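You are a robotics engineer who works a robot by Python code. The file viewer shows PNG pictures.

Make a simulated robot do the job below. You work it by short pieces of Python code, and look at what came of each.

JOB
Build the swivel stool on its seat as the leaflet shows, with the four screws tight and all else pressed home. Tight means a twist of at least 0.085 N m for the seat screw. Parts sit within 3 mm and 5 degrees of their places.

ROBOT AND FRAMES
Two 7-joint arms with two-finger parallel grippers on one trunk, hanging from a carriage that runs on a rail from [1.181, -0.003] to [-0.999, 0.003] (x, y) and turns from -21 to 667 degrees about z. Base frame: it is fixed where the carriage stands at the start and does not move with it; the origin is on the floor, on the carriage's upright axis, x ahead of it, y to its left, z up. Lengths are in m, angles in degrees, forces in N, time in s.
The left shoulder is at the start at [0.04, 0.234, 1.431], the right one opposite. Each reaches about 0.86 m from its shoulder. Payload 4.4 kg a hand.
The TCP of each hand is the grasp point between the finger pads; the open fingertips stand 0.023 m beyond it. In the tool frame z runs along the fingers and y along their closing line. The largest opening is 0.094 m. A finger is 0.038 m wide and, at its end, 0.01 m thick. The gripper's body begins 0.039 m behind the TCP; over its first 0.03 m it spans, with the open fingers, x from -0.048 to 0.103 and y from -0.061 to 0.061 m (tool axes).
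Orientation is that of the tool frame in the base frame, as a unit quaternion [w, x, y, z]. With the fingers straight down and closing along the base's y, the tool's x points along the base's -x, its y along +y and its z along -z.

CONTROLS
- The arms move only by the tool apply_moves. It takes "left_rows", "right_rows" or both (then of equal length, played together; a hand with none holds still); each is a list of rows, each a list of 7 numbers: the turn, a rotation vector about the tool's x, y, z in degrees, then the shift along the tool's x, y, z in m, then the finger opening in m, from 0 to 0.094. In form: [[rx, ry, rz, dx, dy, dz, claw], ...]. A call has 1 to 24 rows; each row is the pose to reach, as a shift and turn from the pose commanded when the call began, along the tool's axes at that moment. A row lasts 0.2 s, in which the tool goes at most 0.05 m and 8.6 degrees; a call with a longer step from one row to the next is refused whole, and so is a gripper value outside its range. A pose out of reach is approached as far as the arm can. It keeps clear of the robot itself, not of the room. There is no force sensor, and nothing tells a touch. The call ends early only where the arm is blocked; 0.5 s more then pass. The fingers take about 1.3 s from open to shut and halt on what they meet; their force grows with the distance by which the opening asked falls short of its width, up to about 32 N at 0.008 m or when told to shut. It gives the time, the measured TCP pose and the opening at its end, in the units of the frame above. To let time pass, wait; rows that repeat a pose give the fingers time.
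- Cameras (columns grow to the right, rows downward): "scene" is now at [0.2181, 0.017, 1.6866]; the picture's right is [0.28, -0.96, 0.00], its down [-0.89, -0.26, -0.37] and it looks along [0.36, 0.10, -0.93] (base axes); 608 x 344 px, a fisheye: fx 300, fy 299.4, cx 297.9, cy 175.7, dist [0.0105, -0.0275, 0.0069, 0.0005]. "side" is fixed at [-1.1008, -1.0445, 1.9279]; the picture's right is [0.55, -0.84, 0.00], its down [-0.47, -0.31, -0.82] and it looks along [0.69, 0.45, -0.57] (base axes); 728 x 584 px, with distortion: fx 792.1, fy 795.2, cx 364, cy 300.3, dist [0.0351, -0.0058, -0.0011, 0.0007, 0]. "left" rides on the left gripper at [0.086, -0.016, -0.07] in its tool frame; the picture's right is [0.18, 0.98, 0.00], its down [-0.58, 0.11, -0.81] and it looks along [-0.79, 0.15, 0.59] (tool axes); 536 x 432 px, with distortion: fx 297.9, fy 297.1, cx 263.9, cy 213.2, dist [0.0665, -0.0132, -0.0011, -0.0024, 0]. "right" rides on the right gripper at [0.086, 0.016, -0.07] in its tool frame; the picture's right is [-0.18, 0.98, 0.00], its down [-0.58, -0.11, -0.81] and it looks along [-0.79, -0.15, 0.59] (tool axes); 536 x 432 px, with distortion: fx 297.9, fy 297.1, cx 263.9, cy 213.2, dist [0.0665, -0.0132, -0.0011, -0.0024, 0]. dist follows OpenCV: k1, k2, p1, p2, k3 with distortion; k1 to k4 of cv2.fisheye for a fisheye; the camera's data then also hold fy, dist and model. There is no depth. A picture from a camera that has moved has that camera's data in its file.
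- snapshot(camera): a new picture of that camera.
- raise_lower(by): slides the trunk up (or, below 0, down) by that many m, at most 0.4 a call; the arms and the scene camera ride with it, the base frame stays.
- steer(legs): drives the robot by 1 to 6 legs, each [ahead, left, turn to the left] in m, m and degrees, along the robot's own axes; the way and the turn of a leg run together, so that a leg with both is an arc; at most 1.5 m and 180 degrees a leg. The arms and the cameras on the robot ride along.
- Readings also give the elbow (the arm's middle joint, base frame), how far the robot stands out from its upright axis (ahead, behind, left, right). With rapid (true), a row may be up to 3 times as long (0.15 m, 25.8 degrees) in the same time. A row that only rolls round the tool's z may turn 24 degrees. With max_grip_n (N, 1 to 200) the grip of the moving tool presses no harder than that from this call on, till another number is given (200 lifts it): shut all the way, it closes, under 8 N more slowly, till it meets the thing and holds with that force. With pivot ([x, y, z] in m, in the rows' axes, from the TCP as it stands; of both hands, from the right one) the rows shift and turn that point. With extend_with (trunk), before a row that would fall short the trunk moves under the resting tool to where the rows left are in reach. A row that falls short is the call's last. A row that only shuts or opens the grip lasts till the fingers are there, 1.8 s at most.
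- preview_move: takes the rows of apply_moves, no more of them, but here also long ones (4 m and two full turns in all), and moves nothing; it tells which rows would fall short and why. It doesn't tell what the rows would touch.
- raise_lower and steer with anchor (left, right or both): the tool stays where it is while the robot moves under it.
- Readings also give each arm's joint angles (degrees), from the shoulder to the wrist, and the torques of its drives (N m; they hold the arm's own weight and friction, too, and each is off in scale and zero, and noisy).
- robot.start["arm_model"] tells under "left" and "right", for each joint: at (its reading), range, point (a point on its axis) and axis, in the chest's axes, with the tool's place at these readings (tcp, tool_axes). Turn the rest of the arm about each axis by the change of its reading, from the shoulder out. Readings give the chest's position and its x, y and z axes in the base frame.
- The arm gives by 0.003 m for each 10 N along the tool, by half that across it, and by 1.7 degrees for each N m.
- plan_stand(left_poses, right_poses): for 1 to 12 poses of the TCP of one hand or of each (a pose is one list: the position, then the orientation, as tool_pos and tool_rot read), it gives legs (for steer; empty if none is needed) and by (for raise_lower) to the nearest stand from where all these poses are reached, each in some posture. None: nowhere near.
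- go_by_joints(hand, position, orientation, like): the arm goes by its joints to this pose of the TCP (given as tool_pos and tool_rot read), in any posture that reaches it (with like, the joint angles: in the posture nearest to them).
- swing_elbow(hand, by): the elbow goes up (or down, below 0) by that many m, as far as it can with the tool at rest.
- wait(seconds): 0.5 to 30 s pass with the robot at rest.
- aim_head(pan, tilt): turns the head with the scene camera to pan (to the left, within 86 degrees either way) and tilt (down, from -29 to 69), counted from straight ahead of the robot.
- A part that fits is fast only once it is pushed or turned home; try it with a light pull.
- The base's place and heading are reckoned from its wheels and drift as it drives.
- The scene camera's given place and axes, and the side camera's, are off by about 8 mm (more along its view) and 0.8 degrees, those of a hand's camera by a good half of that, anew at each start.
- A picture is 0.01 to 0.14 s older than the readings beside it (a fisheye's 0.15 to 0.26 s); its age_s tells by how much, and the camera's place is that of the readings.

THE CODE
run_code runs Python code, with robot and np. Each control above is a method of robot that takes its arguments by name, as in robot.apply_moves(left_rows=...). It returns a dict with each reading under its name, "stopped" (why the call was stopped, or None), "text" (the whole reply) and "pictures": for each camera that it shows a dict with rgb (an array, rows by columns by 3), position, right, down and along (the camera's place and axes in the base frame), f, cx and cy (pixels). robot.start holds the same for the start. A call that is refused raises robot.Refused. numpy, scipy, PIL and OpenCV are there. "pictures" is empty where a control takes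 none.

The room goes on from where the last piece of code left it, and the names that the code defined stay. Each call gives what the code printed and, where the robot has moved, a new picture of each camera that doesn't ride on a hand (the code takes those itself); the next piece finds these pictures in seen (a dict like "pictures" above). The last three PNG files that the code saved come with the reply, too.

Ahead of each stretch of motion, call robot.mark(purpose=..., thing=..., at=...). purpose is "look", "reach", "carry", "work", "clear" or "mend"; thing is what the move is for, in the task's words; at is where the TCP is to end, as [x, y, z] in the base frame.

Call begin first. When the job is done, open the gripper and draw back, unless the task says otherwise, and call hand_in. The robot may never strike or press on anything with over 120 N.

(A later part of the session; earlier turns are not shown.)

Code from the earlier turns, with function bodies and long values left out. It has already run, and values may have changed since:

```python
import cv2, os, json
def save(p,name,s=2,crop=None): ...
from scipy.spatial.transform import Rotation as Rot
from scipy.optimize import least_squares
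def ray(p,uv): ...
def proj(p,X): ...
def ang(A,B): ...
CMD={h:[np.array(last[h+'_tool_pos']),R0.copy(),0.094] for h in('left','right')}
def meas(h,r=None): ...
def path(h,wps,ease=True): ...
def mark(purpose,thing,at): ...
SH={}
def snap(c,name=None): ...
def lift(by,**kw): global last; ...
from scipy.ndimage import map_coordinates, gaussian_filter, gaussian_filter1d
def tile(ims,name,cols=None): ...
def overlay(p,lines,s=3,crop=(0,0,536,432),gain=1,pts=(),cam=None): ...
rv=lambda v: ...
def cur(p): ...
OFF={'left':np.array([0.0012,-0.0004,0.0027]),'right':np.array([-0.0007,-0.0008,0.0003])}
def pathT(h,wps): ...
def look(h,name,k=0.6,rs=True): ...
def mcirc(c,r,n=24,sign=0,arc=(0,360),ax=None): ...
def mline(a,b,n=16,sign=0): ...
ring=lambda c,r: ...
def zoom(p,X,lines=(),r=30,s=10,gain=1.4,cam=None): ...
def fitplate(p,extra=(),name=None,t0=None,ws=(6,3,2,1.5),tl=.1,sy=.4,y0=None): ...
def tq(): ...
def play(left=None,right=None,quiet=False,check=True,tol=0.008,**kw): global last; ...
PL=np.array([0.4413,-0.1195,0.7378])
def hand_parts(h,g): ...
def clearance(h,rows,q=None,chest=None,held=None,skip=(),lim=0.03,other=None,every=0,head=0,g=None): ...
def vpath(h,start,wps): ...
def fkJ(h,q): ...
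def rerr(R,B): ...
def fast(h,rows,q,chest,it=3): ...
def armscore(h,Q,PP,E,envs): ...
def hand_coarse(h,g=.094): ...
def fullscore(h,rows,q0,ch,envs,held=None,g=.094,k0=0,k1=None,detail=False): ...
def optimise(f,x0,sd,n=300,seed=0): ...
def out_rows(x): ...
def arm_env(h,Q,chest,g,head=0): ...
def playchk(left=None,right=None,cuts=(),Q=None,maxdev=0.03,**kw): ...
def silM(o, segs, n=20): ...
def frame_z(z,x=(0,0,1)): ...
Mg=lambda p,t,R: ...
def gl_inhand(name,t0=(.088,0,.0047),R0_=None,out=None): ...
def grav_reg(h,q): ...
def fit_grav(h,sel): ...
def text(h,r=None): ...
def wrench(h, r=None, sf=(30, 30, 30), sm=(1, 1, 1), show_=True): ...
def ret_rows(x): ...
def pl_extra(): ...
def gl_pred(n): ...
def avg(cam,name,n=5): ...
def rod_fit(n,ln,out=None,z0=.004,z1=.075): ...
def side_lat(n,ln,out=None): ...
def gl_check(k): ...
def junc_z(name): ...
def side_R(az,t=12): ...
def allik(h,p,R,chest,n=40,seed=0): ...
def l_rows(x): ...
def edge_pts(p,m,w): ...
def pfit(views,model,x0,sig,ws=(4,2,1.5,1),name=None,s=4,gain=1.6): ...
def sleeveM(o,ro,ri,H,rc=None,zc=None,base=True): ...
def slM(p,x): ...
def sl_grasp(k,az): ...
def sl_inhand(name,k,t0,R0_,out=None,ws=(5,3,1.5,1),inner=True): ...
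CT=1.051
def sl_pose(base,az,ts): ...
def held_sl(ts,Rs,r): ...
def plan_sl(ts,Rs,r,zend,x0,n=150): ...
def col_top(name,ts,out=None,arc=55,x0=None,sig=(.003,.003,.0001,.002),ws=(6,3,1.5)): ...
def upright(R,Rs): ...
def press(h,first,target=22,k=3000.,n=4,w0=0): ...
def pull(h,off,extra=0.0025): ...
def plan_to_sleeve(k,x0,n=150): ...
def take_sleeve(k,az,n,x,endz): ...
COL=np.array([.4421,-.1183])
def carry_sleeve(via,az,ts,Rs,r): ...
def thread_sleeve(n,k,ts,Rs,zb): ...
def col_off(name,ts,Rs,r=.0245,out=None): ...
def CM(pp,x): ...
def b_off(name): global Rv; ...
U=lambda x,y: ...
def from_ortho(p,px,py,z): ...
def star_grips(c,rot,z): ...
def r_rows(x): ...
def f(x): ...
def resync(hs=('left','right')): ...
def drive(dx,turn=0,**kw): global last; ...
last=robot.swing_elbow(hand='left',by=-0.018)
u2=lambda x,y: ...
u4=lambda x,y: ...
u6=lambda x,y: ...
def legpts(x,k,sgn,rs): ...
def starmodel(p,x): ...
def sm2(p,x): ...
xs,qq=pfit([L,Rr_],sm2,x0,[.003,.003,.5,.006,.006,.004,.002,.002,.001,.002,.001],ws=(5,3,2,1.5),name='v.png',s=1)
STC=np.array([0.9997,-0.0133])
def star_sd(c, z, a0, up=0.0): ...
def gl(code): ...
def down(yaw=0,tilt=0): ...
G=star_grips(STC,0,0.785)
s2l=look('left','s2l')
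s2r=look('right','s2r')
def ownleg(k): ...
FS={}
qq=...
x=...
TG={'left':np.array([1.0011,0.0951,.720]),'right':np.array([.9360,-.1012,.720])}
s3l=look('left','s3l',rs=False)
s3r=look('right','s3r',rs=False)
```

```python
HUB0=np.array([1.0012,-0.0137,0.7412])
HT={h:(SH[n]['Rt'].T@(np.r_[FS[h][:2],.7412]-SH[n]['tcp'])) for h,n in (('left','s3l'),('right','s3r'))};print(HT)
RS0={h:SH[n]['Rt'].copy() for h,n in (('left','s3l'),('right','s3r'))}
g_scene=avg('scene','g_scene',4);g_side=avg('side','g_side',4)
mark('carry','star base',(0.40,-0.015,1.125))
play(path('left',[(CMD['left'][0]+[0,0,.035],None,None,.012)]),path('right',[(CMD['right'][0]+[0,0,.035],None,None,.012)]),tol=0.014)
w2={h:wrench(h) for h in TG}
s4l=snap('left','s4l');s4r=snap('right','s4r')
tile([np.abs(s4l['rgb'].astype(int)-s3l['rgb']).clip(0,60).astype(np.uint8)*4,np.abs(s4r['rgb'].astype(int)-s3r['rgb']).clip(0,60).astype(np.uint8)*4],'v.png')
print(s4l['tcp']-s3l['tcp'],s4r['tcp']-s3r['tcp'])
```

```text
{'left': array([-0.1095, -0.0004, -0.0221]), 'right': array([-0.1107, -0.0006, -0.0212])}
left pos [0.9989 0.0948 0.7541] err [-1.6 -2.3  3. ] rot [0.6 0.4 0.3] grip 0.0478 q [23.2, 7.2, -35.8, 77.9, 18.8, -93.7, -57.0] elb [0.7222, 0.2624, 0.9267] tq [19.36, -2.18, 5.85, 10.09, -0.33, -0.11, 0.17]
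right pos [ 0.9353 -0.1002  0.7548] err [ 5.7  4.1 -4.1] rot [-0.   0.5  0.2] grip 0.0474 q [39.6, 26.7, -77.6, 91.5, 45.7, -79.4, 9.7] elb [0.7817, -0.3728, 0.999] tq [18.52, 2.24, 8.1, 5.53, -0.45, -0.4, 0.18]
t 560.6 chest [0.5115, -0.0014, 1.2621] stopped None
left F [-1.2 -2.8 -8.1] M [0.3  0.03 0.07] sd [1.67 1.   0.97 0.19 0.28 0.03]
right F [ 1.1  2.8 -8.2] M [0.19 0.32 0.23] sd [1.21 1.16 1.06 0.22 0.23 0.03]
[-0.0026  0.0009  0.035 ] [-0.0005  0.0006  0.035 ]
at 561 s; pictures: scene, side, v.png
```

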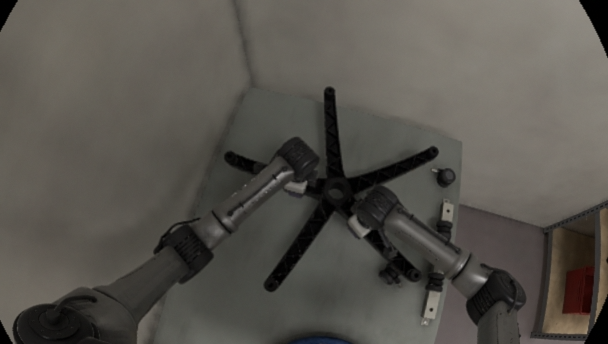

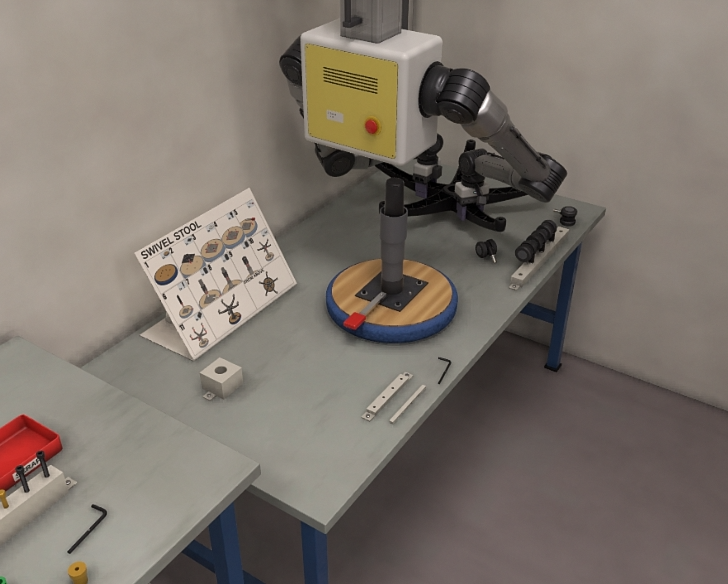

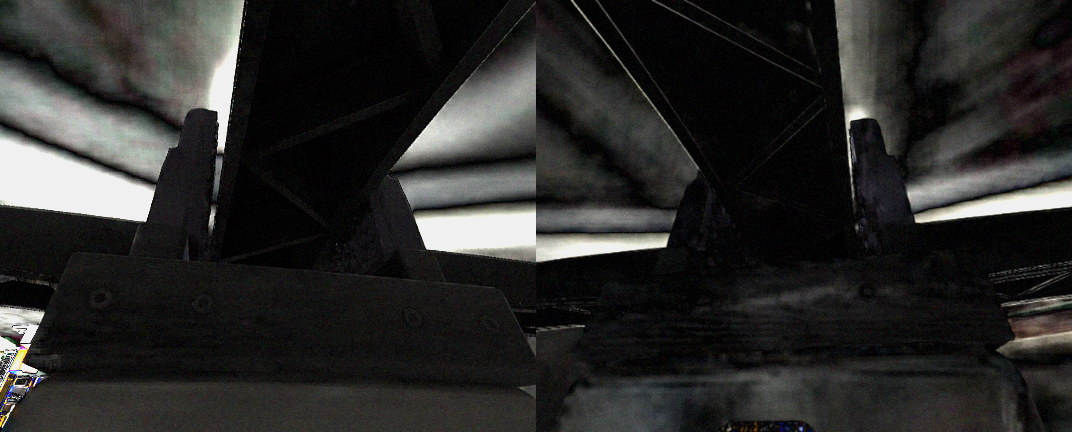

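```python
def hubpos(views=None):
    out={}
    for h in ('left','right'):
        p,R=meas(h) if views is None else (views[h]['tcp'],views[h]['Rt']);out[h]=p+R@HT[h]
    return out
def rigid(steps,c=None,start=None,v=.03,om=4.):
    # steps: list of (shift, rotvec deg) totals about point c, applied to both hands
    st=start or {h:CMD[h] for h in CMD};c=np.mean(list(hubpos().values()),0) if c is None else np.array(c)
    virt=vpath('left',[np.zeros(3),np.eye(3),0.],[(np.array(s[0],float),rv(np.array(s[1],float)),0.,s[2] if len(s)>2 else v,om) for s in steps])
    return {h:[(c+d+Q@(st[h][0]+OFF[h]-c)-OFF[h],Q@st[h][1],st[h][2]) for d,Q,_ in virt] for h in CMD}
print(hubpos(),OFF)
c_=np.mean(list(hubpos().values()),0)+[0,0,.37]
stt={h:[CMD[h][0]+[0,0,.37],CMD[h][1],0.] for h in CMD}
RW=rigid([((0,COL[1]-c_[1],0),(0,0,20))],c_,stt,v=.02,om=3.)
ch=np.array(last['chest position'])+[0,0,.37]
for h in RW:
    Q=clearance(h,RW[h],None,ch,lim=.08,skip=('star',))
    dn=[(RW[h][-1][0]+[0,0,-z],RW[h][-1][1],0.) for z in np.linspace(0,.12,5)]
    clearance(h,dn,Q[-1],ch,lim=.08,skip=('star',))
```

```text
{'left': array([ 0.9993, -0.0149,  0.7754]), 'right': array([ 1.0007, -0.0108,  0.7758])} {'left': array([ 0.0009, -0.0024,  0.0032]), 'right': array([ 0.0062,  0.0027, -0.0039])}
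left 24 rows; end q [  8. -17. -31.  79. -10. -95.   8.] elb [0.63 0.11 1.29] short 0.000 margin [ 74.   6. 112.  60. 145.  18. 116.] max step 3.0
   close: [('elbow', 'wall', 42, 0), ('upper', 'wall', 57, 0)]
left 5 rows; end q [ 13. -18. -29.  51.  -9. -71.  11.] elb [0.66 0.11 1.3 ] short 0.000 margin [ 74.   5. 116.  49. 154.  20. 161.] max step 9.0
   close: []
right 24 rows; end q [ 53.  31. -85.  72.  63. -67. -75.] elb [ 0.82 -0.4   1.43] short 0.000 margin [105.  51.  62.  50. 101.  35.  97.] max step 4.0
   close: []
right 5 rows; end q [ 45.  17. -85.  40.  66. -53. -91.] elb [ 0.82 -0.32  1.38] short 0.000 margin [111.  40.  62.  38.  98.  48.  81.] max step 11.0
   close: []
at 561 s; pictures: none, as the robot has not moved
```

```python
def rigid(steps,c=None,start=None,v=.03,om=4.):
    st=start or {h:CMD[h] for h in CMD};c=np.mean(list(hubpos().values()),0) if c is None else np.array(c)
    virt=vpath('left',[np.zeros(3),np.eye(3),0.],[(np.array(s[0],float),Rot.from_rotvec(np.radians(s[1])).as_matrix(),0.,s[2] if len(s)>2 else v,om) for s in steps])
    return {h:[(c+d+Q@(st[h][0]+OFF[h]-c)-OFF[h],Q@st[h][1],st[h][2]) for d,Q,_ in virt] for h in CMD}
RW=rigid([((0,COL[1]-c_[1],0),(0,0,20))],c_,stt,v=.02,om=3.)
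for h in RW:
    print(ang(RW[h][-1][1],CMD[h][1]),np.round(RW[h][-1][0]+OFF[h],4))
    Q=clearance(h,RW[h],None,ch,lim=.08,skip=('star',))
    dn=[(RW[h][-1][0]+[0,0,-z],RW[h][-1][1],0.) for z in np.linspace(0,.12,5)]
    clearance(h,dn,Q[-1],ch,lim=.08,skip=('star',))
```

```text
20.00000000000001 [ 0.9645 -0.0166  1.1243]
left 9 rows; end q [ 20.  -5. -37.  75.   7. -94. -33.] elb [0.7  0.18 1.29] short 0.000 margin [ 86.  18. 110.  66. 145.  21. 116.] max step 3.0
   close: [('elbow', 'wall', 44, 0), ('upper', 'wall', 59, 0)]
left 5 rows; end q [ 23. -10. -37.  45.   7. -69. -35.] elb [0.72 0.15 1.31] short 0.000 margin [ 86.  13. 110.  43. 157.  21. 137.] max step 10.0
   close: []
20.000000000000004 [ 0.9701 -0.2236  1.125 ]
right 9 rows; end q [ 43.  40. -79.  91.  54. -71. -21.] elb [ 0.76 -0.46  1.41] short 0.000 margin [105.  51.  68.  50. 110.  36. 151.] max step 4.0
   close: []
right 5 rows; end q [ 37.  30. -81.  67.  52. -57. -29.] elb [ 0.76 -0.4   1.36] short 0.000 margin [103.  53.  66.  53. 110.  44. 143.] max step 7.0
   close: []
at 561 s; pictures: none, as the robot has not moved
```

```python
mark('carry','star base',(0.406,-0.015,1.125))
lift(0.37)
print(hubpos());[wrench(h) for h in CMD]
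c_=np.mean(list(hubpos().values()),0)
RW=rigid([((0,COL[1]-c_[1],0),(0,0,20))],c_,v=.02,om=3.)
play(RW['left'],RW['right'],tol=0.014)
print(hubpos());[wrench(h) for h in CMD]
s5l=snap('left','s5l');s5r=snap('right','s5r')
tile([overlay(p,[],1.5,gain=1.6) for p in (s5l,s5r)],'v.png')
```

```text
left pos [0.999  0.0952 1.1234] err [-1.5 -1.9  2.3] rot [0.6 0.4 0.3] grip 0.0478 q [22.7, 6.6, -34.7, 78.2, 17.8, -94.1, -57.7] elb [0.7153, 0.2583, 1.2952] tq [19.15, -2.25, 5.82, 9.85, -0.46, -0.35, 0.23]
right pos [ 0.9344 -0.1015  1.1235] err [ 4.8  2.8 -5.4] rot [-0.1  0.6  0.2] grip 0.0474 q [39.7, 26.8, -77.6, 91.7, 45.8, -79.6, 9.8] elb [0.7789, -0.3748, 1.367] tq [18.89, 2.05, 8.25, 5.28, -0.47, -0.31, 0.13]
t 565.6 chest [0.5105, -0.0027, 1.6289] stopped None
{'left': array([ 0.9994, -0.0145,  1.1447]), 'right': array([ 0.9998, -0.0121,  1.1443])}
left F [-1.8 -2.7 -7.9] M [ 0.06 -0.2   0.01] sd [1.67 1.   0.97 0.19 0.28 0.03]
right F [-0.4  2.1 -7.5] M [0.21 0.13 0.17] sd [1.21 1.16 1.05 0.22 0.23 0.03]
left pos [ 0.9637 -0.0161  1.1243] err [ 0.3 -2.4  3.2] rot [0.4 0.6 0.5] grip 0.0478 q [19.7, -6.3, -36.0, 74.8, 6.7, -94.9, -33.1] elb [0.703, 0.1769, 1.2929] tq [17.21, -10.19, 2.27, 11.19, 0.09, -0.16, 0.1]
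right pos [ 0.9711 -0.2228  1.1256] err [ 7.4  3.  -3.3] rot [-0.2  0.4  0.4] grip 0.0474 q [43.5, 39.0, -79.1, 88.8, 54.2, -71.1, -21.9] elb [0.771, -0.447, 1.4124] tq [20.04, 5.05, 9.48, 3.94, -0.45, 0.34, 0.2]
t 568.7 chest [0.5109, -0.0021, 1.6344] stopped None
{'left': array([ 1.0019, -0.1189,  1.1456]), 'right': array([ 1.0016, -0.1164,  1.1467])}
left F [ 0.2  0.7 -9. ] M [0.05 0.01 0.14] sd [1.64 1.19 0.97 0.21 0.28 0.03]
right F [-1.8  0.5 -6.8] M [-0.02  0.23  0.25] sd [1.37 0.93 1.14 0.19 0.25 0.03]
at 569 s; pictures: scene, side, v.png
```

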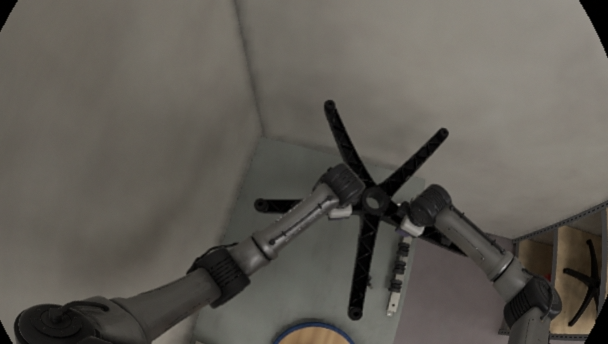

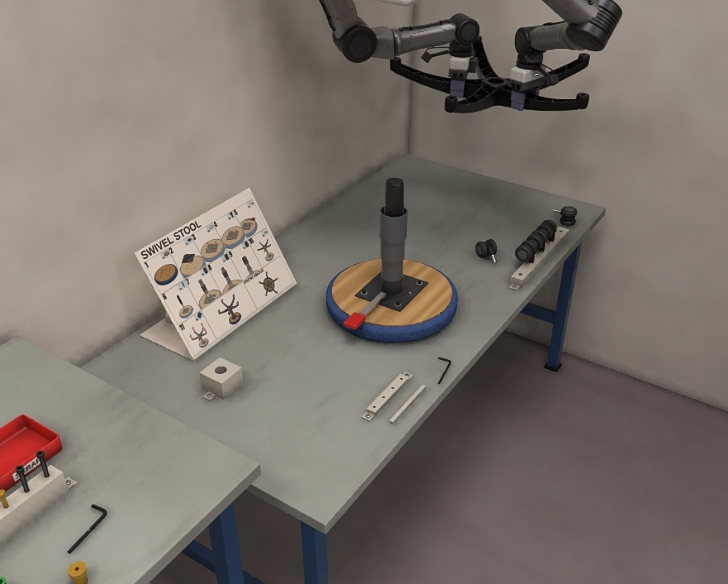

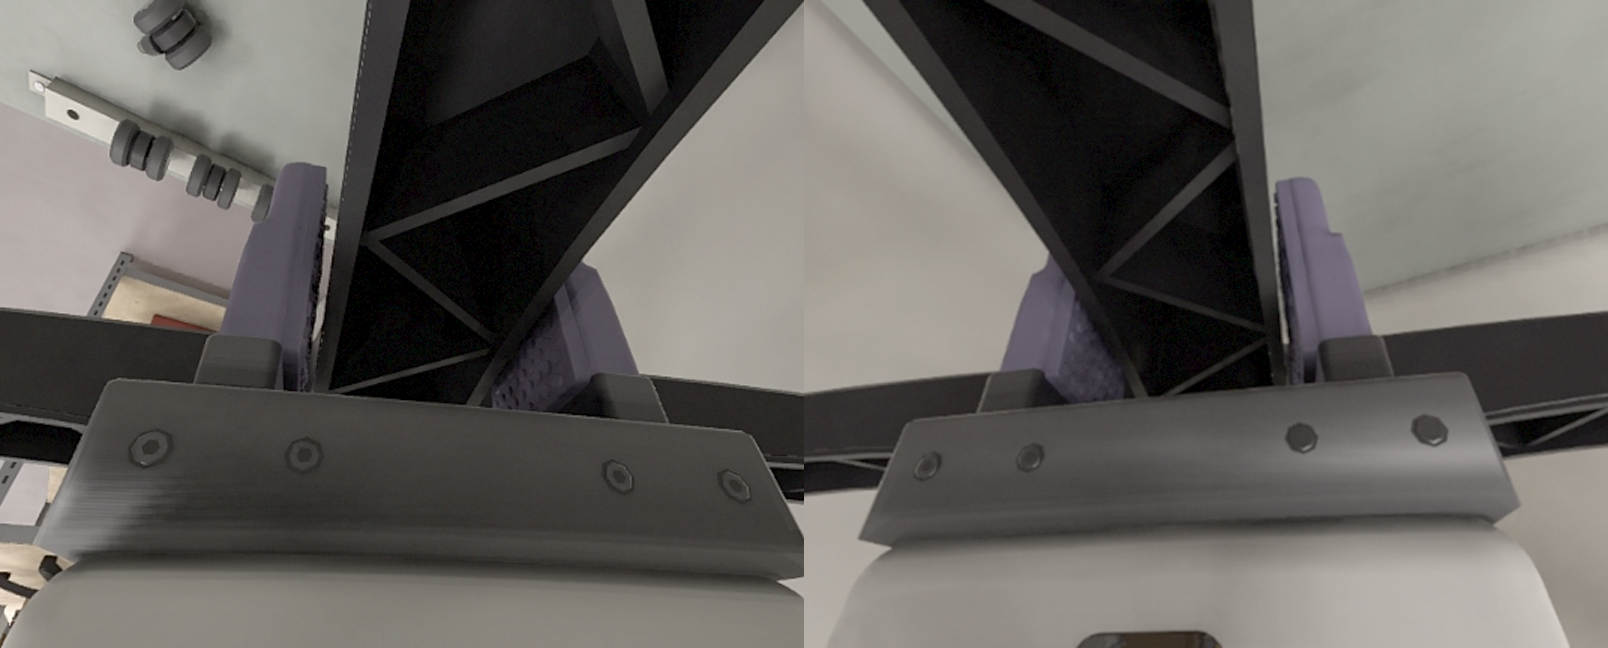

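```python
drive(-0.555)
print(hubpos());[wrench(h) for h in CMD]
s6l=avg('left','s6l',3);s6r=avg('right','s6r',3);s6_scene=avg('scene','s6_scene',8);s6_side=avg('side','s6_side',6)
H=np.mean(list(hubpos().values()),0)
ln=[ring([*COL[:2],CT],.0217),ring(H,.0237),ring(H-[0,0,.061],.04)]
tile([overlay(p,[ring([*PL[:2],.735],.162)],1.5,gain=1.6) for p in (s6l,s6r)],'v.png')
tile([zoom(s6_scene,H,[],30,12,1.8),zoom(s6_scene,H,ln,30,12,1.8),zoom(s6_side,H-[0,0,.07],[],45,8,1.8),zoom(s6_side,H-[0,0,.07],ln,45,8,1.8)],'v2.png',2)
```

```text
left pos [ 0.4043 -0.0163  1.1264] err [-2.  -3.3  5.3] rot [0.3 0.5 0.4] grip 0.0478 q [19.8, -6.3, -36.0, 74.7, 6.7, -94.8, -33.2] elb [0.1418, 0.1759, 1.2929] tq [16.87, -10.26, 2.33, 10.68, 0.15, 0.01, 0.15]
right pos [ 0.4107 -0.2236  1.1248] err [ 4.5  1.5 -4.1] rot [-0.4  0.3  0.4] grip 0.0474 q [43.5, 38.9, -79.1, 88.7, 54.2, -71.2, -21.8] elb [0.2103, -0.4453, 1.4095] tq [19.48, 4.31, 9.62, 4.3, -0.41, 0.47, 0.21]
t 572.2 chest [-0.0491, 0.0, 1.6331] stopped None
robot [-0.0447  0.0003  0.    ] None
{'left': array([ 0.4422, -0.1192,  1.1479]), 'right': array([ 0.4414, -0.1172,  1.1454])}
left F [-1.   1.7 -6.9] M [ 0.05 -0.11  0.09] sd [1.64 1.19 0.97 0.21 0.28 0.03]
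right F [-1.4 -0.5 -6.5] M [0.01 0.34 0.26] sd [1.38 0.93 1.14 0.19 0.25 0.03]
at 572 s; pictures: scene, side, v.png, v2.png
```

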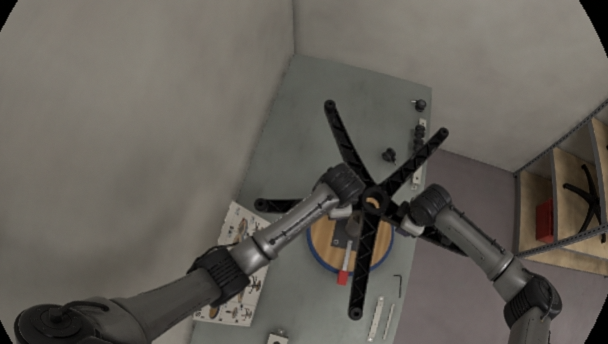

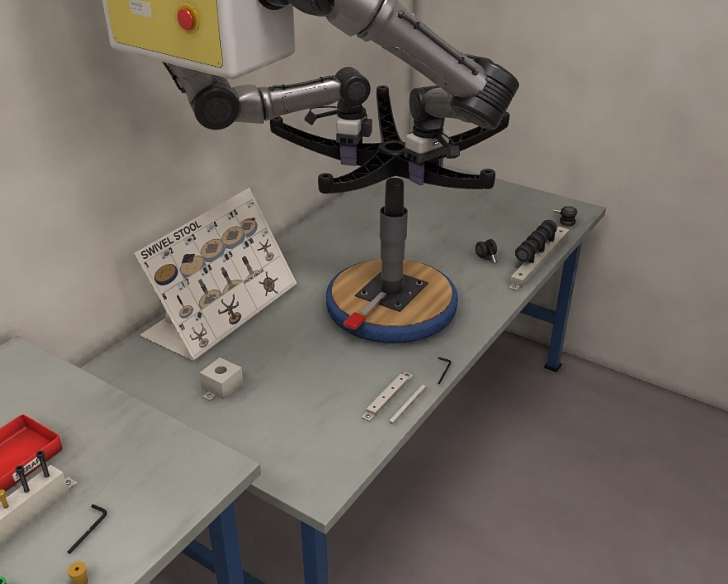

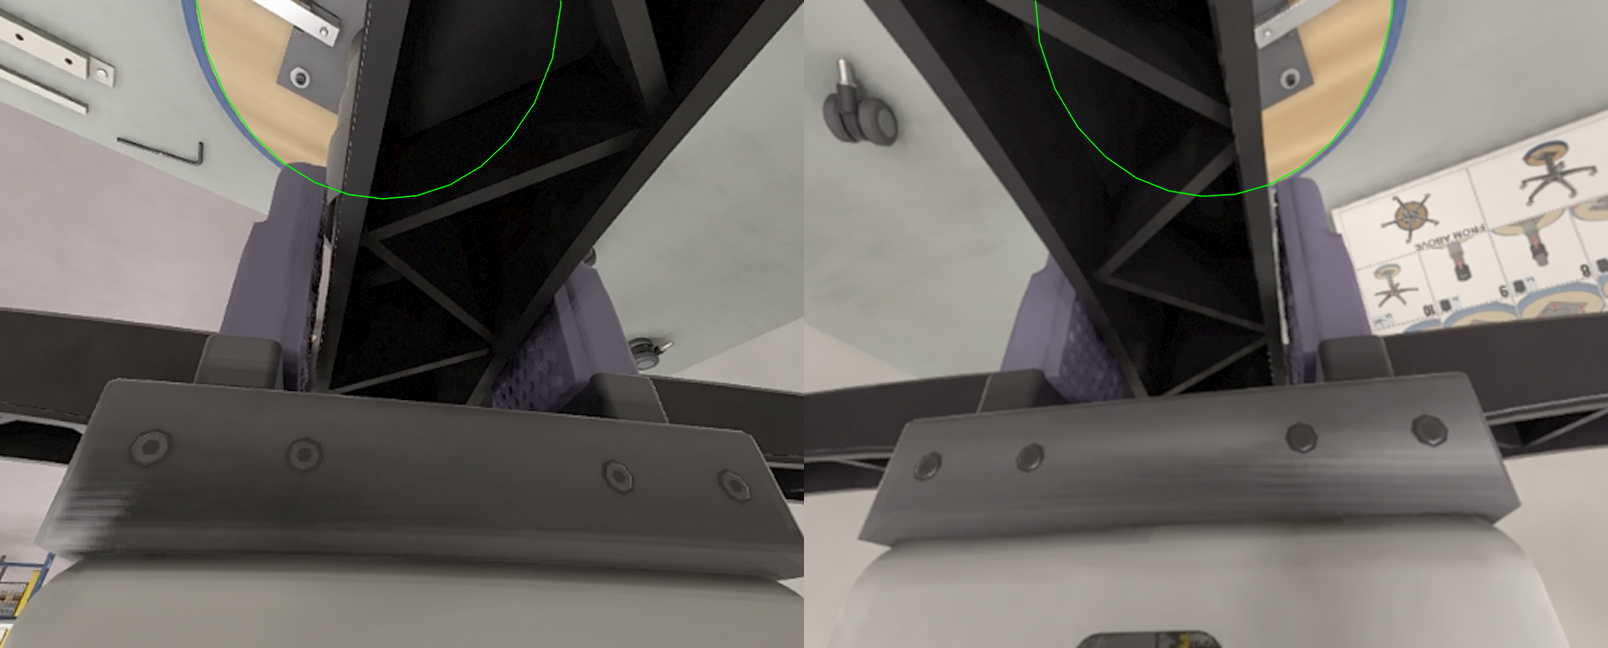

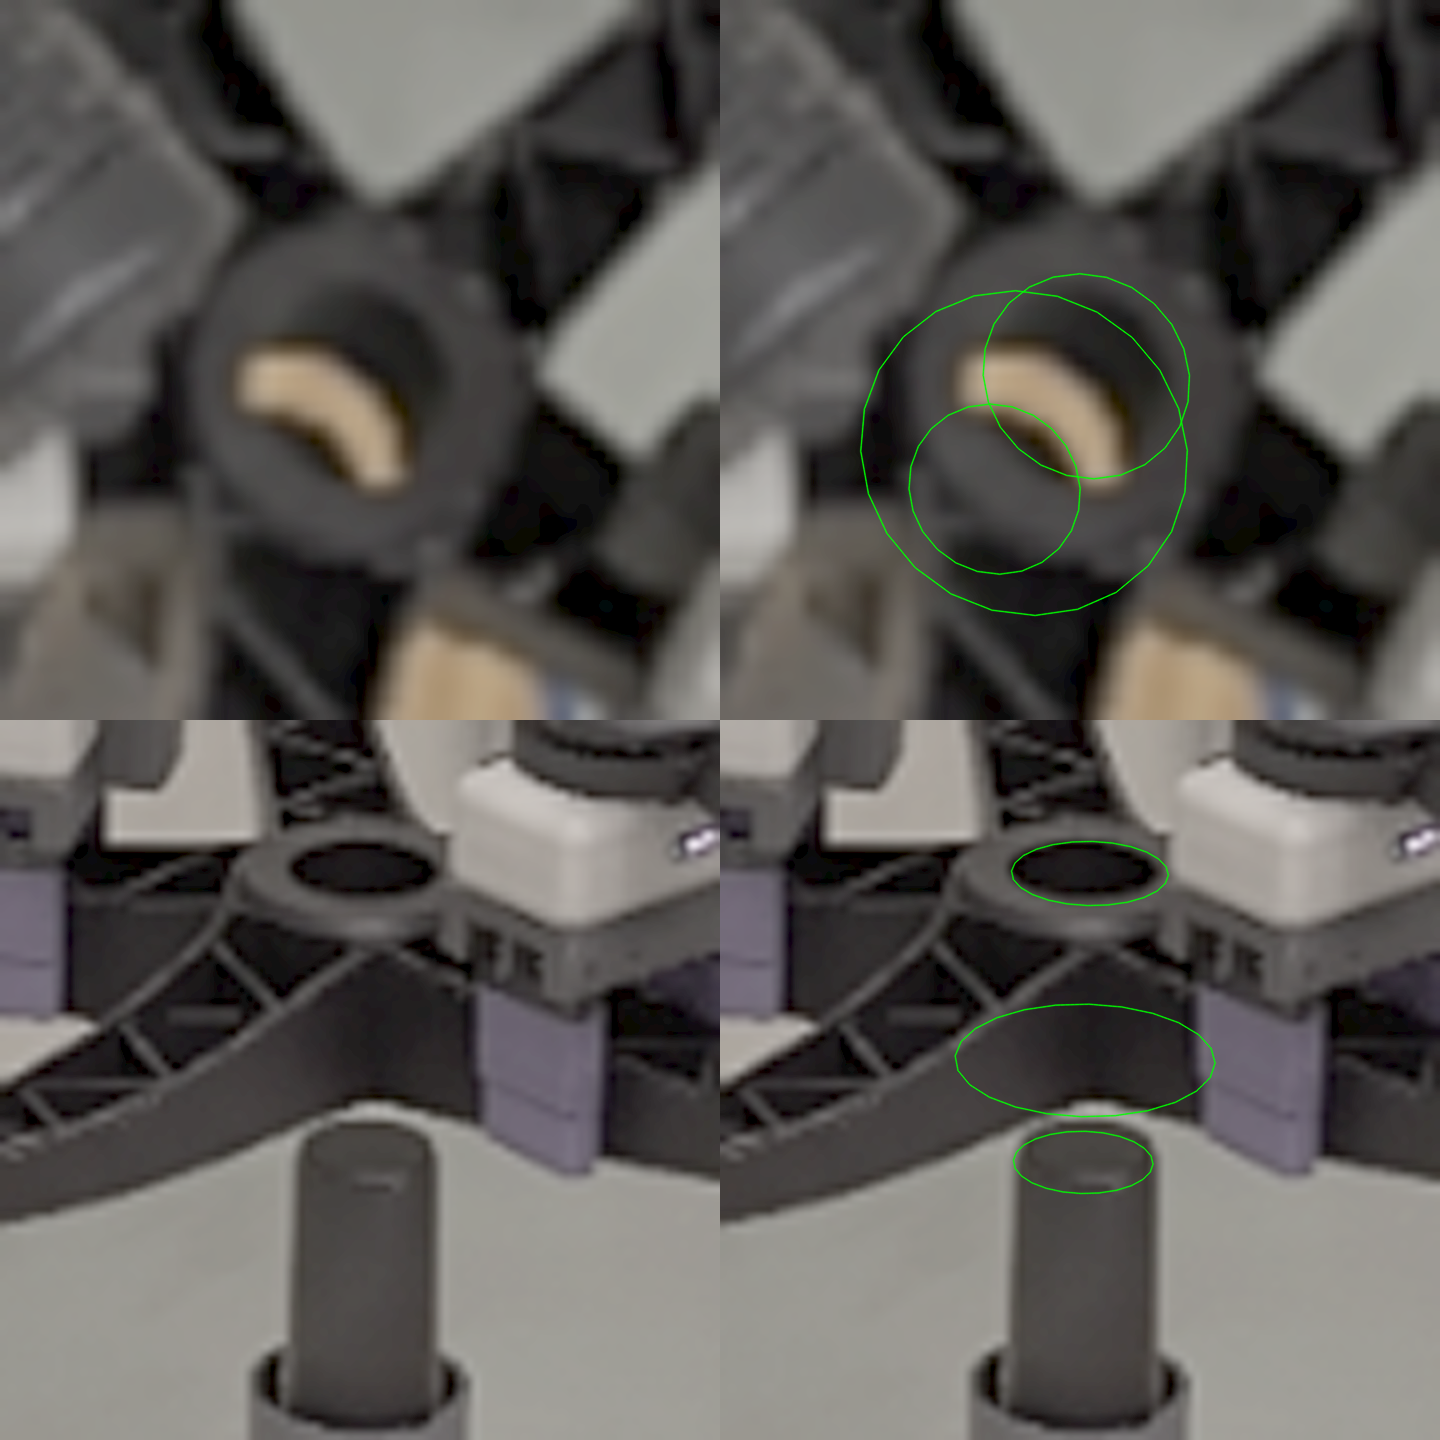

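```python
sd_=cur(s6_side);sc_=cur(s6_scene)
def fit_side(sd_,H,colvis=(.985,1.045)):
    o=np.array(sd_['position']);rt=np.array(sd_['right']);
    d=np.r_[COL[:2],0]-o;d[2]=0;d/=np.linalg.norm(d);lt=np.array([d[1],-d[0],0])
    def Mc(p,x):
        c=np.r_[COL[:2],0]+x[0]*lt
        return np.concatenate([mline(c+s*(x[1]+.0)*lt+[0,0,colvis[0]],c+s*(x[2])*lt+[0,0,colvis[1]],20) for s in(1,-1)])
    xc,q1=pfit([sd_],Mc,[0,.0245,.0222],[.003,.001,.001],ws=(2,1.5,1))
    xh,q2=pfit([sd_],lambda p,x:mcirc(H+x[0]*lt+[0,0,x[1]],x[2],40),[0,0,.0237],[.003,.003,.001],ws=(2,1.5,1),name='v_sd.png',s=6)
    print('side: col',np.round(xc*1e3,1),q1,'hub',np.round(xh*1e3,1),q2,'lt',np.round(lt,2),'col-hub along lt: %.1f mm'%((xc[0]-xh[0]+(np.r_[COL[:2],0]-H)@lt)*1e3))
fit_side(sd_,H)
for p in (s6l,s6r):
    try: print(fitplate(p,pl_extra()))
    except Exception as e: print(e)
```

```text
side: col [ 1.2 24.2 22.9] (40, 0.04) hub [-1.7  0.9 23.4] (36, 0.07) lt [ 0.52 -0.86  0.  ] col-hub along lt: 3.2 mm
(array([ 0.4419, -0.1189,  0.7406]), array([[-0.9994,  0.0336,  0.0013],
       [-0.0336, -0.9994, -0.0001],
       [ 0.0013, -0.0001,  1.    ]]), {'n': 103, 'med': 0.31, 'sd': array([0.13, 0.48, 0.99, 0.1 , 0.1 , 0.15])})
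(array([ 0.4436, -0.1213,  0.7432]), array([[-0.999 ,  0.0441,  0.0002],
       [-0.0441, -0.999 ,  0.0008],
       [ 0.0003,  0.0008,  1.    ]]), {'n': 91, 'med': 0.37, 'sd': array([0.16, 0.56, 0.98, 0.1 , 0.1 , 0.18])})
at 572 s; pictures: v_sd.png
```

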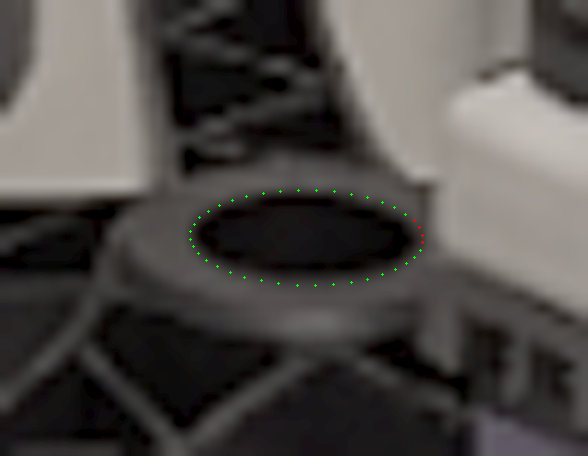

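```python
def fit_scene(sc_,H,name='v_sc.png',hb=.061,rb=.0252):
    o=np.array(sc_['position']);a=np.degrees(np.arctan2(*(H-o)[1::-1]))
    def M(p,x):
        sh=np.array([x[0],x[1],0]);
        return np.concatenate([mcirc(H+sh,.0237,14,arc=(a+120,a+150))[:5],mcirc(H+sh,.0237,10,arc=(a+95,a+125)),mcirc(H+sh,.0237,10,arc=(a-125,a-95)),mcirc(H+sh-[0,0,hb],rb,30,arc=(a-50,a+50)),mcirc(np.r_[COL[:2],CT]+sh+[x[2],x[3],0],.0217,24,arc=(a-35,a+35))])[5:]
    return pfit([sc_],M,[-.002,.005,0,0],[.006,.006,.004,.004],ws=(1.5,1,1),name=name,s=10)
# render-and-compare the bright crescent
def crescent(sc_,H,x,box,hb=.061,rb=.0252,ss=5):
    x0,y0,x1,y1=box;U,V=np.meshgrid((np.arange((x1-x0)*ss)+.5)/ss-.5+x0,(np.arange((y1-y0)*ss)+.5)/ss-.5+y0);key=(id(sc_),box)
    if crescent.c.get('k')!=key: crescent.c={'k':key,'d':ray(sc_,np.c_[U.ravel(),V.ravel()])}
    d=crescent.c['d'];o=np.array(sc_['position']);at=lambda z:o[:2]+d[:,:2]*((z-o[2])/d[:,2])[:,None];sg=lambda v:np.clip(v/.0006+.5,0,1)
    c=H[:2]+x[:2];m=sg(.0237-np.linalg.norm(at(H[2])-c,axis=1))*sg(rb-np.linalg.norm(at(H[2]-hb)-c,axis=1))*sg(np.linalg.norm(at(CT)-(COL[:2]+x[:2]+x[2:4]),axis=1)-.0217)
    m=gaussian_filter(m.reshape(U.shape),x[4]*ss);return m.reshape(y1-y0,ss,x1-x0,ss).mean((1,3))
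crescent.c={}
from scipy.ndimage import gaussian_filter
def fit_cres(sc_,H,**kw):
    u=proj(sc_,H);box=(int(u[0])-14,int(u[1])-9,int(u[0])+9,int(u[1])+14);im=(sc_['rgb'][box[1]:box[3],box[0]:box[2]]/255.)**2.2;I=im[...,0]
    def F(x): return (x[5]*crescent(sc_,H,x,box,**kw)+x[6]-I).ravel()
    r=least_squares(F,[-.002,.005,0,0,.7,.55,.04],x_scale=[.001]*4+[.1,.1,.01],diff_step=None,loss='soft_l1',f_scale=.03,jac='3-point')
    M=r.x[5]*crescent(sc_,H,r.x,box,**kw)+r.x[6];T=lambda A:np.repeat(cv2.resize((np.clip(A,0,1)**(1/2.2)*255).astype(np.uint8),None,fx=20,fy=20,interpolation=cv2.INTER_NEAREST)[...,None],3,2)
    tile([T(I),T(M)],'v_sc.png');return r.x,np.std(r.fun),(COL[:2]+r.x[2:4]-H[:2])*1e3
for kw in (dict(),dict(rb=.0245),dict(rb=.026),dict(rb=.0237)):
    x,e,d=fit_cres(sc_,H,**kw);print(kw,np.round(x[:4]*1e3,1),np.round(x[4:],2),round(e,4),'col-hub',np.round(d,1))
print(H,sc_['position'])
```

```text
{} [-3.3  3.4  3.8 -4.7] [0.57 0.26 0.  ] 0.0094 col-hub [ 4.1 -4.8]
{'rb': 0.0245} [-2.6  3.1  3.1 -4.4] [0.57 0.26 0.  ] 0.0084 col-hub [ 3.4 -4.5]
{'rb': 0.026} [-4.1  3.8  4.6 -5. ] [0.57 0.25 0.  ] 0.0115 col-hub [ 4.9 -5.1]
{'rb': 0.0237} [-1.9  2.9  2.5 -4.2] [0.58 0.27 0.01] 0.0084 col-hub [ 2.8 -4.3]
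[ 0.4418 -0.1182  1.1467] [0.1696 0.0152 1.8905]
at 572 s; pictures: v_sc.png
```

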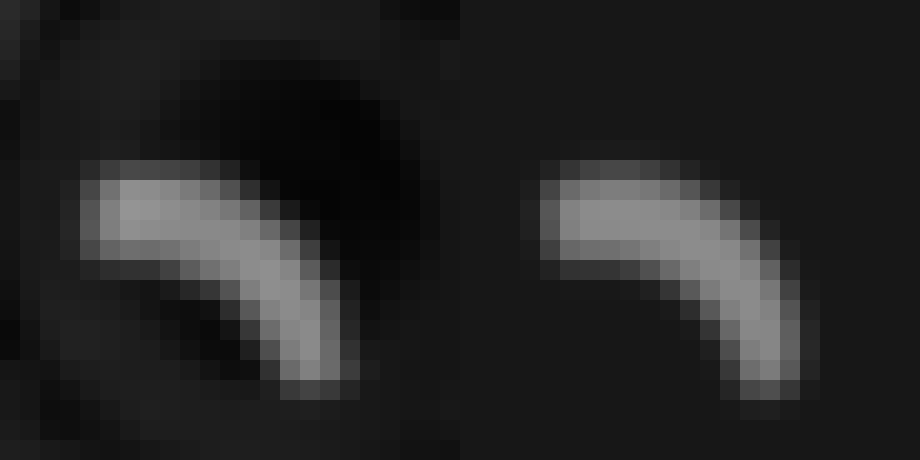

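```python
mark('carry','star base',(0.406,-0.019,1.10))
RW=rigid([((.0017,-.003,-.026),(0,-.4,0),.012)],H)
play(RW['left'],RW['right'],tol=0.014);[wrench(h) for h in CMD]
s7={h:snap(h,'s7'+h[0]) for h in CMD};print(hubpos(),hubpos(s7))
H=np.mean(list(hubpos().values())+list(hubpos(s7).values()),0)
sc_=cur(avg('scene','s7_scene',8));sd_=cur(avg('side','s7_side',6))
fit_side(sd_,H,(.985,1.025))
for kw in (dict(rb=.0245),dict(rb=.0237)):
    x,e,d=fit_cres(sc_,H,**kw);print(kw,np.round(x[:4]*1e3,1),np.round(x[4:],2),round(e,4),'col-hub',np.round(d,1))
print(H)
```

```text
left pos [ 0.4051 -0.0186  1.0973] err [-3.1 -2.6  2.4] rot [0.5 0.8 0.2] grip 0.0478 q [20.3, -7.1, -36.3, 68.8, 6.4, -89.7, -33.4] elb [0.1409, 0.1704, 1.2972] tq [17.56, -8.78, 2.76, 10.43, -0.27, -0.1, 0.34]
right pos [ 0.4105 -0.2274  1.0985] err [ 2.5  0.7 -4.2] rot [-0.6  0.6  0.2] grip 0.0474 q [42.1, 37.3, -79.5, 84.1, 53.2, -68.3, -23.5] elb [0.2055, -0.4348, 1.4032] tq [19.4, 5.37, 9.05, 4.33, -0.28, 0.24, -0.07]
t 574.1 chest [-0.0496, 0.0, 1.6331] stopped None
left F [-1.8 -0.4 -6.8] M [-0.03 -0.07 -0.1 ] sd [1.72 1.23 1.1  0.22 0.29 0.03]
right F [ 0.1  1.6 -8.2] M [-0.3   0.26 -0.02] sd [1.41 0.9  1.22 0.19 0.26 0.03]
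{'left': array([ 0.4427, -0.1216,  1.1186]), 'right': array([ 0.4414, -0.121 ,  1.1189])} {'left': array([ 0.4414, -0.1211,  1.1192]), 'right': array([ 0.441 , -0.1205,  1.1187])}
side: col [ 1.3 24.2 23.4] (40, 0.01) hub [-0.7  3.  23.9] (39, 0.09) lt [ 0.52 -0.86  0.  ] col-hub along lt: -0.1 mm
{'rb': 0.0245} [-0.   3.  -0.5 -6.1] [0.46 0.12 0.  ] 0.0057 col-hub [-0.  -3.3]
{'rb': 0.0237} [ 0.5  2.9 -0.7 -5.6] [0.5  0.14 0.  ] 0.0053 col-hub [-0.2 -2.9]
[ 0.4416 -0.1211  1.1188]
at 574 s; pictures: scene, side, v_sd.png, v_sc.png
```

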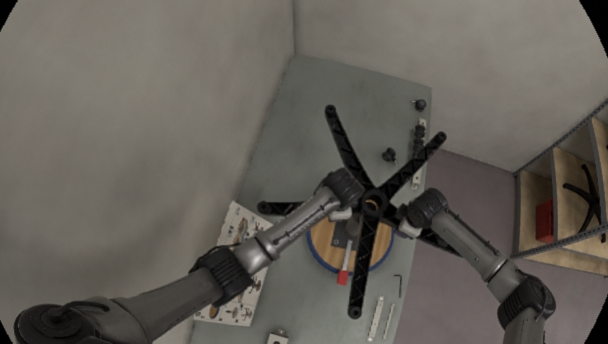

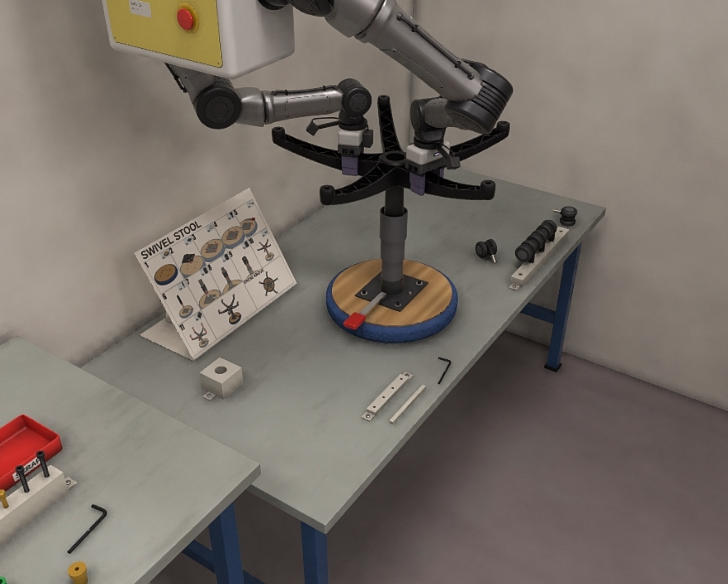

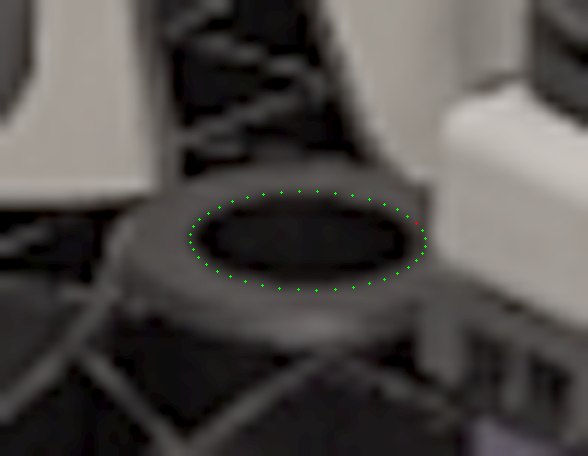

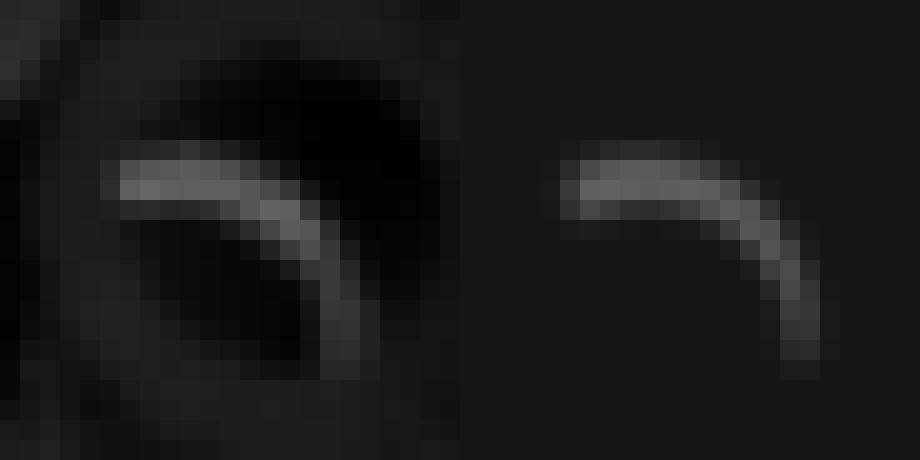

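```python
u=proj(sc_,H);box=(int(u[0])-14,int(u[1])-9,int(u[0])+9,int(u[1])+14);I=((sc_['rgb'][box[1]:box[3],box[0]:box[2]]/255.)**2.2)[...,0]
for rb in (.0237,.0245,.0255):
  for B in (.26,.2):
    F=lambda x:(B*crescent(sc_,H,np.r_[x[:4],.57],box,rb=rb)+x[4]-I).ravel()
    r=least_squares(F,[-.002,.003,0,-.003,.005],x_scale=[.001]*4+[.01],loss='soft_l1',f_scale=.03,jac='3-point');d=(COL[:2]+r.x[2:4]-H[:2])*1e3
    print(rb,B,np.round(r.x[:2]*1e3,1),np.round(d,1),'cross %.1f along %.1f'%(d@[.44,.9],d@[.9,-.44]),round(np.std(r.fun),4))
```

```text
0.0237 0.26 [-0.5  2.4] [ 2.  -2.6] cross -1.5 along 2.9 0.006
0.0237 0.2 [-0.2  2.7] [ 1.1 -2.7] cross -1.9 along 2.2 0.0055
0.0245 0.26 [-1.4  2.6] [ 2.8 -3. ] cross -1.4 along 3.9 0.0071
0.0245 0.2 [-1.   2.7] [ 2. -3.] cross -1.8 along 3.2 0.0062
0.0255 0.26 [-2.4  2.7] [ 4.  -3.6] cross -1.5 along 5.1 0.009
0.0255 0.2 [-2.1  3. ] [ 3.1 -3.6] cross -1.9 along 4.4 0.0075
at 574 s; pictures: none, as the robot has not moved
```

```python
def both(d,rot=(0,0,0),v=.006,tol=.02):
    RW=rigid([(d,rot,v)]);play(RW['left'],RW['right'],tol=tol,quiet=True)
    w=[wrench(h,show_=False) for h in CMD];hp=hubpos()
    print('t',last['t'],'hub',np.round(np.mean(list(hp.values()),0),4),'err',[np.round((meas(h)[0]-CMD[h][0]-OFF[h])*1e3,1).tolist() for h in CMD],'F',np.round(w[0][:3],1),np.round(w[1][:3],1),'sum',np.round(w[0][:3]+w[1][:3],1),'rot',[np.round(np.degrees(Rot.from_matrix(meas(h)[1]@CMD[h][1].T).as_rotvec()),1).tolist() for h in CMD],'grip',last['left_gripper_width'],last['right_gripper_width'])
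mark('carry','star base',(0.405,-0.02,1.035))
RW=rigid([((-.0007,-.0011,-.003),(0,0,0),.004),((-.0007,-.0011,-.018),(0,0,0),.005)])
play(RW['left'],RW['right'],tol=.02);w=[wrench(h) for h in CMD];print(hubpos())
```

```text
left pos [ 0.404  -0.0198  1.0803] err [-3.5 -2.7  3.4] rot [0.6 0.7 0.5] grip 0.0478 q [20.5, -7.5, -36.5, 65.1, 6.1, -86.4, -33.3] elb [0.1441, 0.1672, 1.2967] tq [17.54, -7.02, 3.84, 9.79, -0.47, -0.33, 0.21]
right pos [ 0.4108 -0.2284  1.0801] err [ 3.5  0.8 -4.6] rot [-0.6  0.5  0.3] grip 0.0474 q [41.1, 35.9, -79.7, 80.9, 52.6, -66.1, -24.8] elb [0.2068, -0.4295, 1.3933] tq [19.74, 6.14, 8.15, 3.43, -0.65, -0.17, 0.02]
t 575.6 chest [-0.0495, -0.0001, 1.6331] stopped None
left F [-3.1 -3.6 -6.1] M [ 0.22 -0.36  0.03] sd [1.78 1.26 1.2  0.23 0.3  0.03]
right F [-0.5  2.1 -7.4] M [0.25 0.24 0.06] sd [1.44 0.88 1.29 0.19 0.26 0.03]
{'left': array([ 0.442 , -0.1227,  1.1014]), 'right': array([ 0.4416, -0.122 ,  1.1006])}
at 576 s; pictures: scene, side
```

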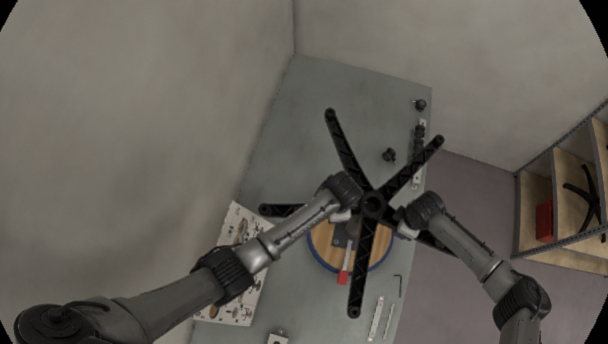

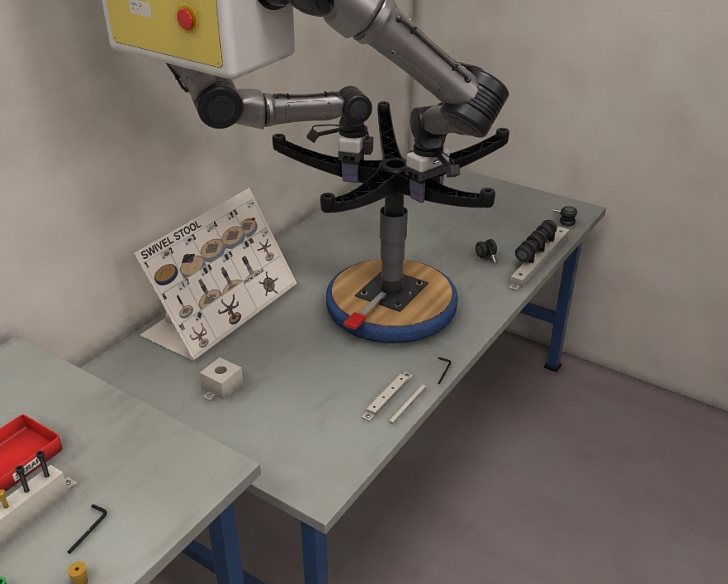

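```python
both((0,0,-.034),(0,-.2,0),v=.01)
for k in range(6):
    Fz=sum(wrench(h,show_=False)[2] for h in CMD)
    if Fz>-7: break
    both((0,0,-.006),v=.004)
```

```text
t 577.2 hub [ 0.4415 -0.1221  1.0679] err [[-4.2, -0.9, 0.9], [-3.0, -0.6, 0.5]] F [  3.1  -5.4 -11. ] [ 2.3  3.4 -7.1] sum [  5.4  -2.  -18.1] rot [[0.8, 0.7, 0.2], [-0.5, 0.4, 0.2]] grip 0.0478 0.0474
t 578.1 hub [ 0.4422 -0.1213  1.0623] err [[-3.0, 0.4, 1.6], [-2.7, -0.3, 0.4]] F [ 0.6 -3.5 -9.4] [ 1.5  1.3 -6.6] sum [  2.2  -2.2 -15.9] rot [[0.6, 0.5, 0.1], [-0.7, 0.4, 0.1]] grip 0.0478 0.0474
t 579.0 hub [ 0.4422 -0.1215  1.056 ] err [[-3.0, -0.0, 0.8], [-2.7, -0.2, 0.6]] F [ 1.9 -4.4 -9.7] [ 2.8  3.8 -8.2] sum [  4.7  -0.6 -17.9] rot [[0.6, 0.5, 0.1], [-0.7, 0.4, 0.1]] grip 0.0478 0.0474
t 579.9 hub [ 0.4426 -0.1223  1.0499] err [[-3.4, -1.3, 0.6], [-2.0, -0.8, 0.8]] F [-2.8 -1.6 -5.4] [ 0.1  2.7 -6.6] sum [ -2.8   1.2 -12. ] rot [[0.6, 0.7, 0.4], [-0.7, 0.5, 0.2]] grip 0.0478 0.0474
t 580.6 hub [ 0.4415 -0.122   1.0446] err [[-4.4, -0.4, 0.6], [-2.8, -1.3, 2.0]] F [-1.4 -1.8 -5.3] [-1.7  2.1 -3.9] sum [-3.   0.3 -9.2] rot [[0.4, 0.7, 0.4], [-0.8, 0.5, 0.4]] grip 0.0478 0.0474
t 581.5 hub [ 0.4423 -0.1211  1.0378] err [[-4.1, -0.2, 0.0], [-1.6, 0.4, 1.1]] F [-4.3  0.7 -0.9] [-1.6  3.3 -4.2] sum [-5.9  4.  -5.1] rot [[0.4, 0.8, 0.3], [-0.8, 0.6, 0.4]] grip 0.0478 0.0474
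at 582 s; pictures: scene, side
```

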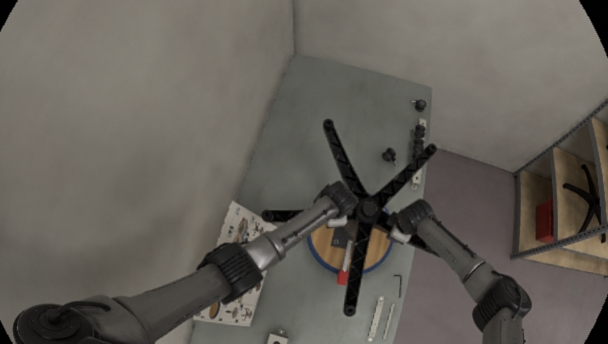

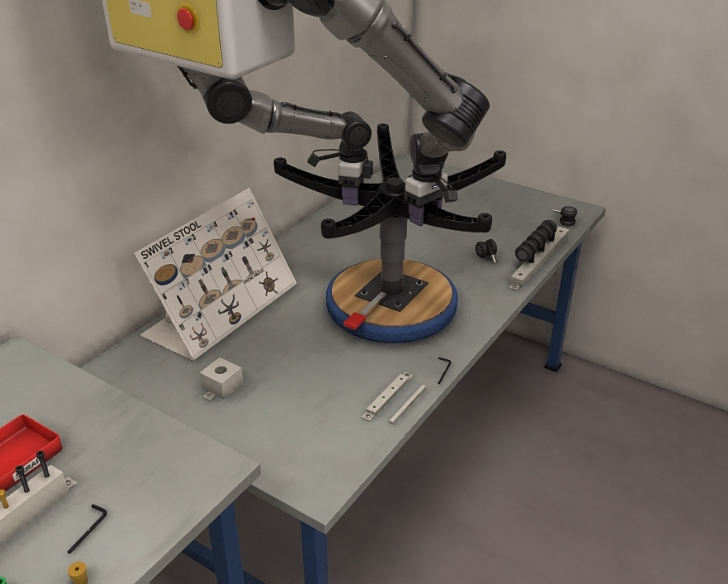

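```python
mark('work','star base',(0.405,-0.02,1.012))
for k in range(4):
    both((0,0,-.004),v=.004)
    Fz=sum(wrench(h,show_=False)[2] for h in CMD)
    if Fz>22: break
sd_=cur(avg('side','s8_side',4));H=np.mean(list(hubpos().values()),0)
s8={h:snap(h,'s8'+h[0]) for h in CMD}
save(zoom(sd_,H-[0,0,.04],[],70,8,2.0),'v2.png',1)
tile([overlay(p,[],1.5,gain=1.6) for p in s8.values()],'v.png')
```

```text
t 582.3 hub [ 0.4425 -0.1216  1.0388] err [[-3.8, 0.2, 4.3], [-1.5, -0.9, 5.5]] F [ 2.2 -4.6  0.3] [-2.7  0.4  5.8] sum [-0.4 -4.1  6.1] rot [[0.2, 0.7, 0.4], [-0.3, 0.6, 0.4]] grip 0.0478 0.0474
t 582.9 hub [ 0.4425 -0.1213  1.0376] err [[-3.2, -0.1, 6.5], [-1.7, -0.0, 7.4]] F [-8.   2.9 15.4] [-4.5  1.8 12.8] sum [-12.6   4.7  28.2] rot [[-0.2, 0.5, 0.2], [-0.0, 0.4, 0.4]] grip 0.0478 0.0474
at 583 s; pictures: scene, side, v2.png, v.png
```

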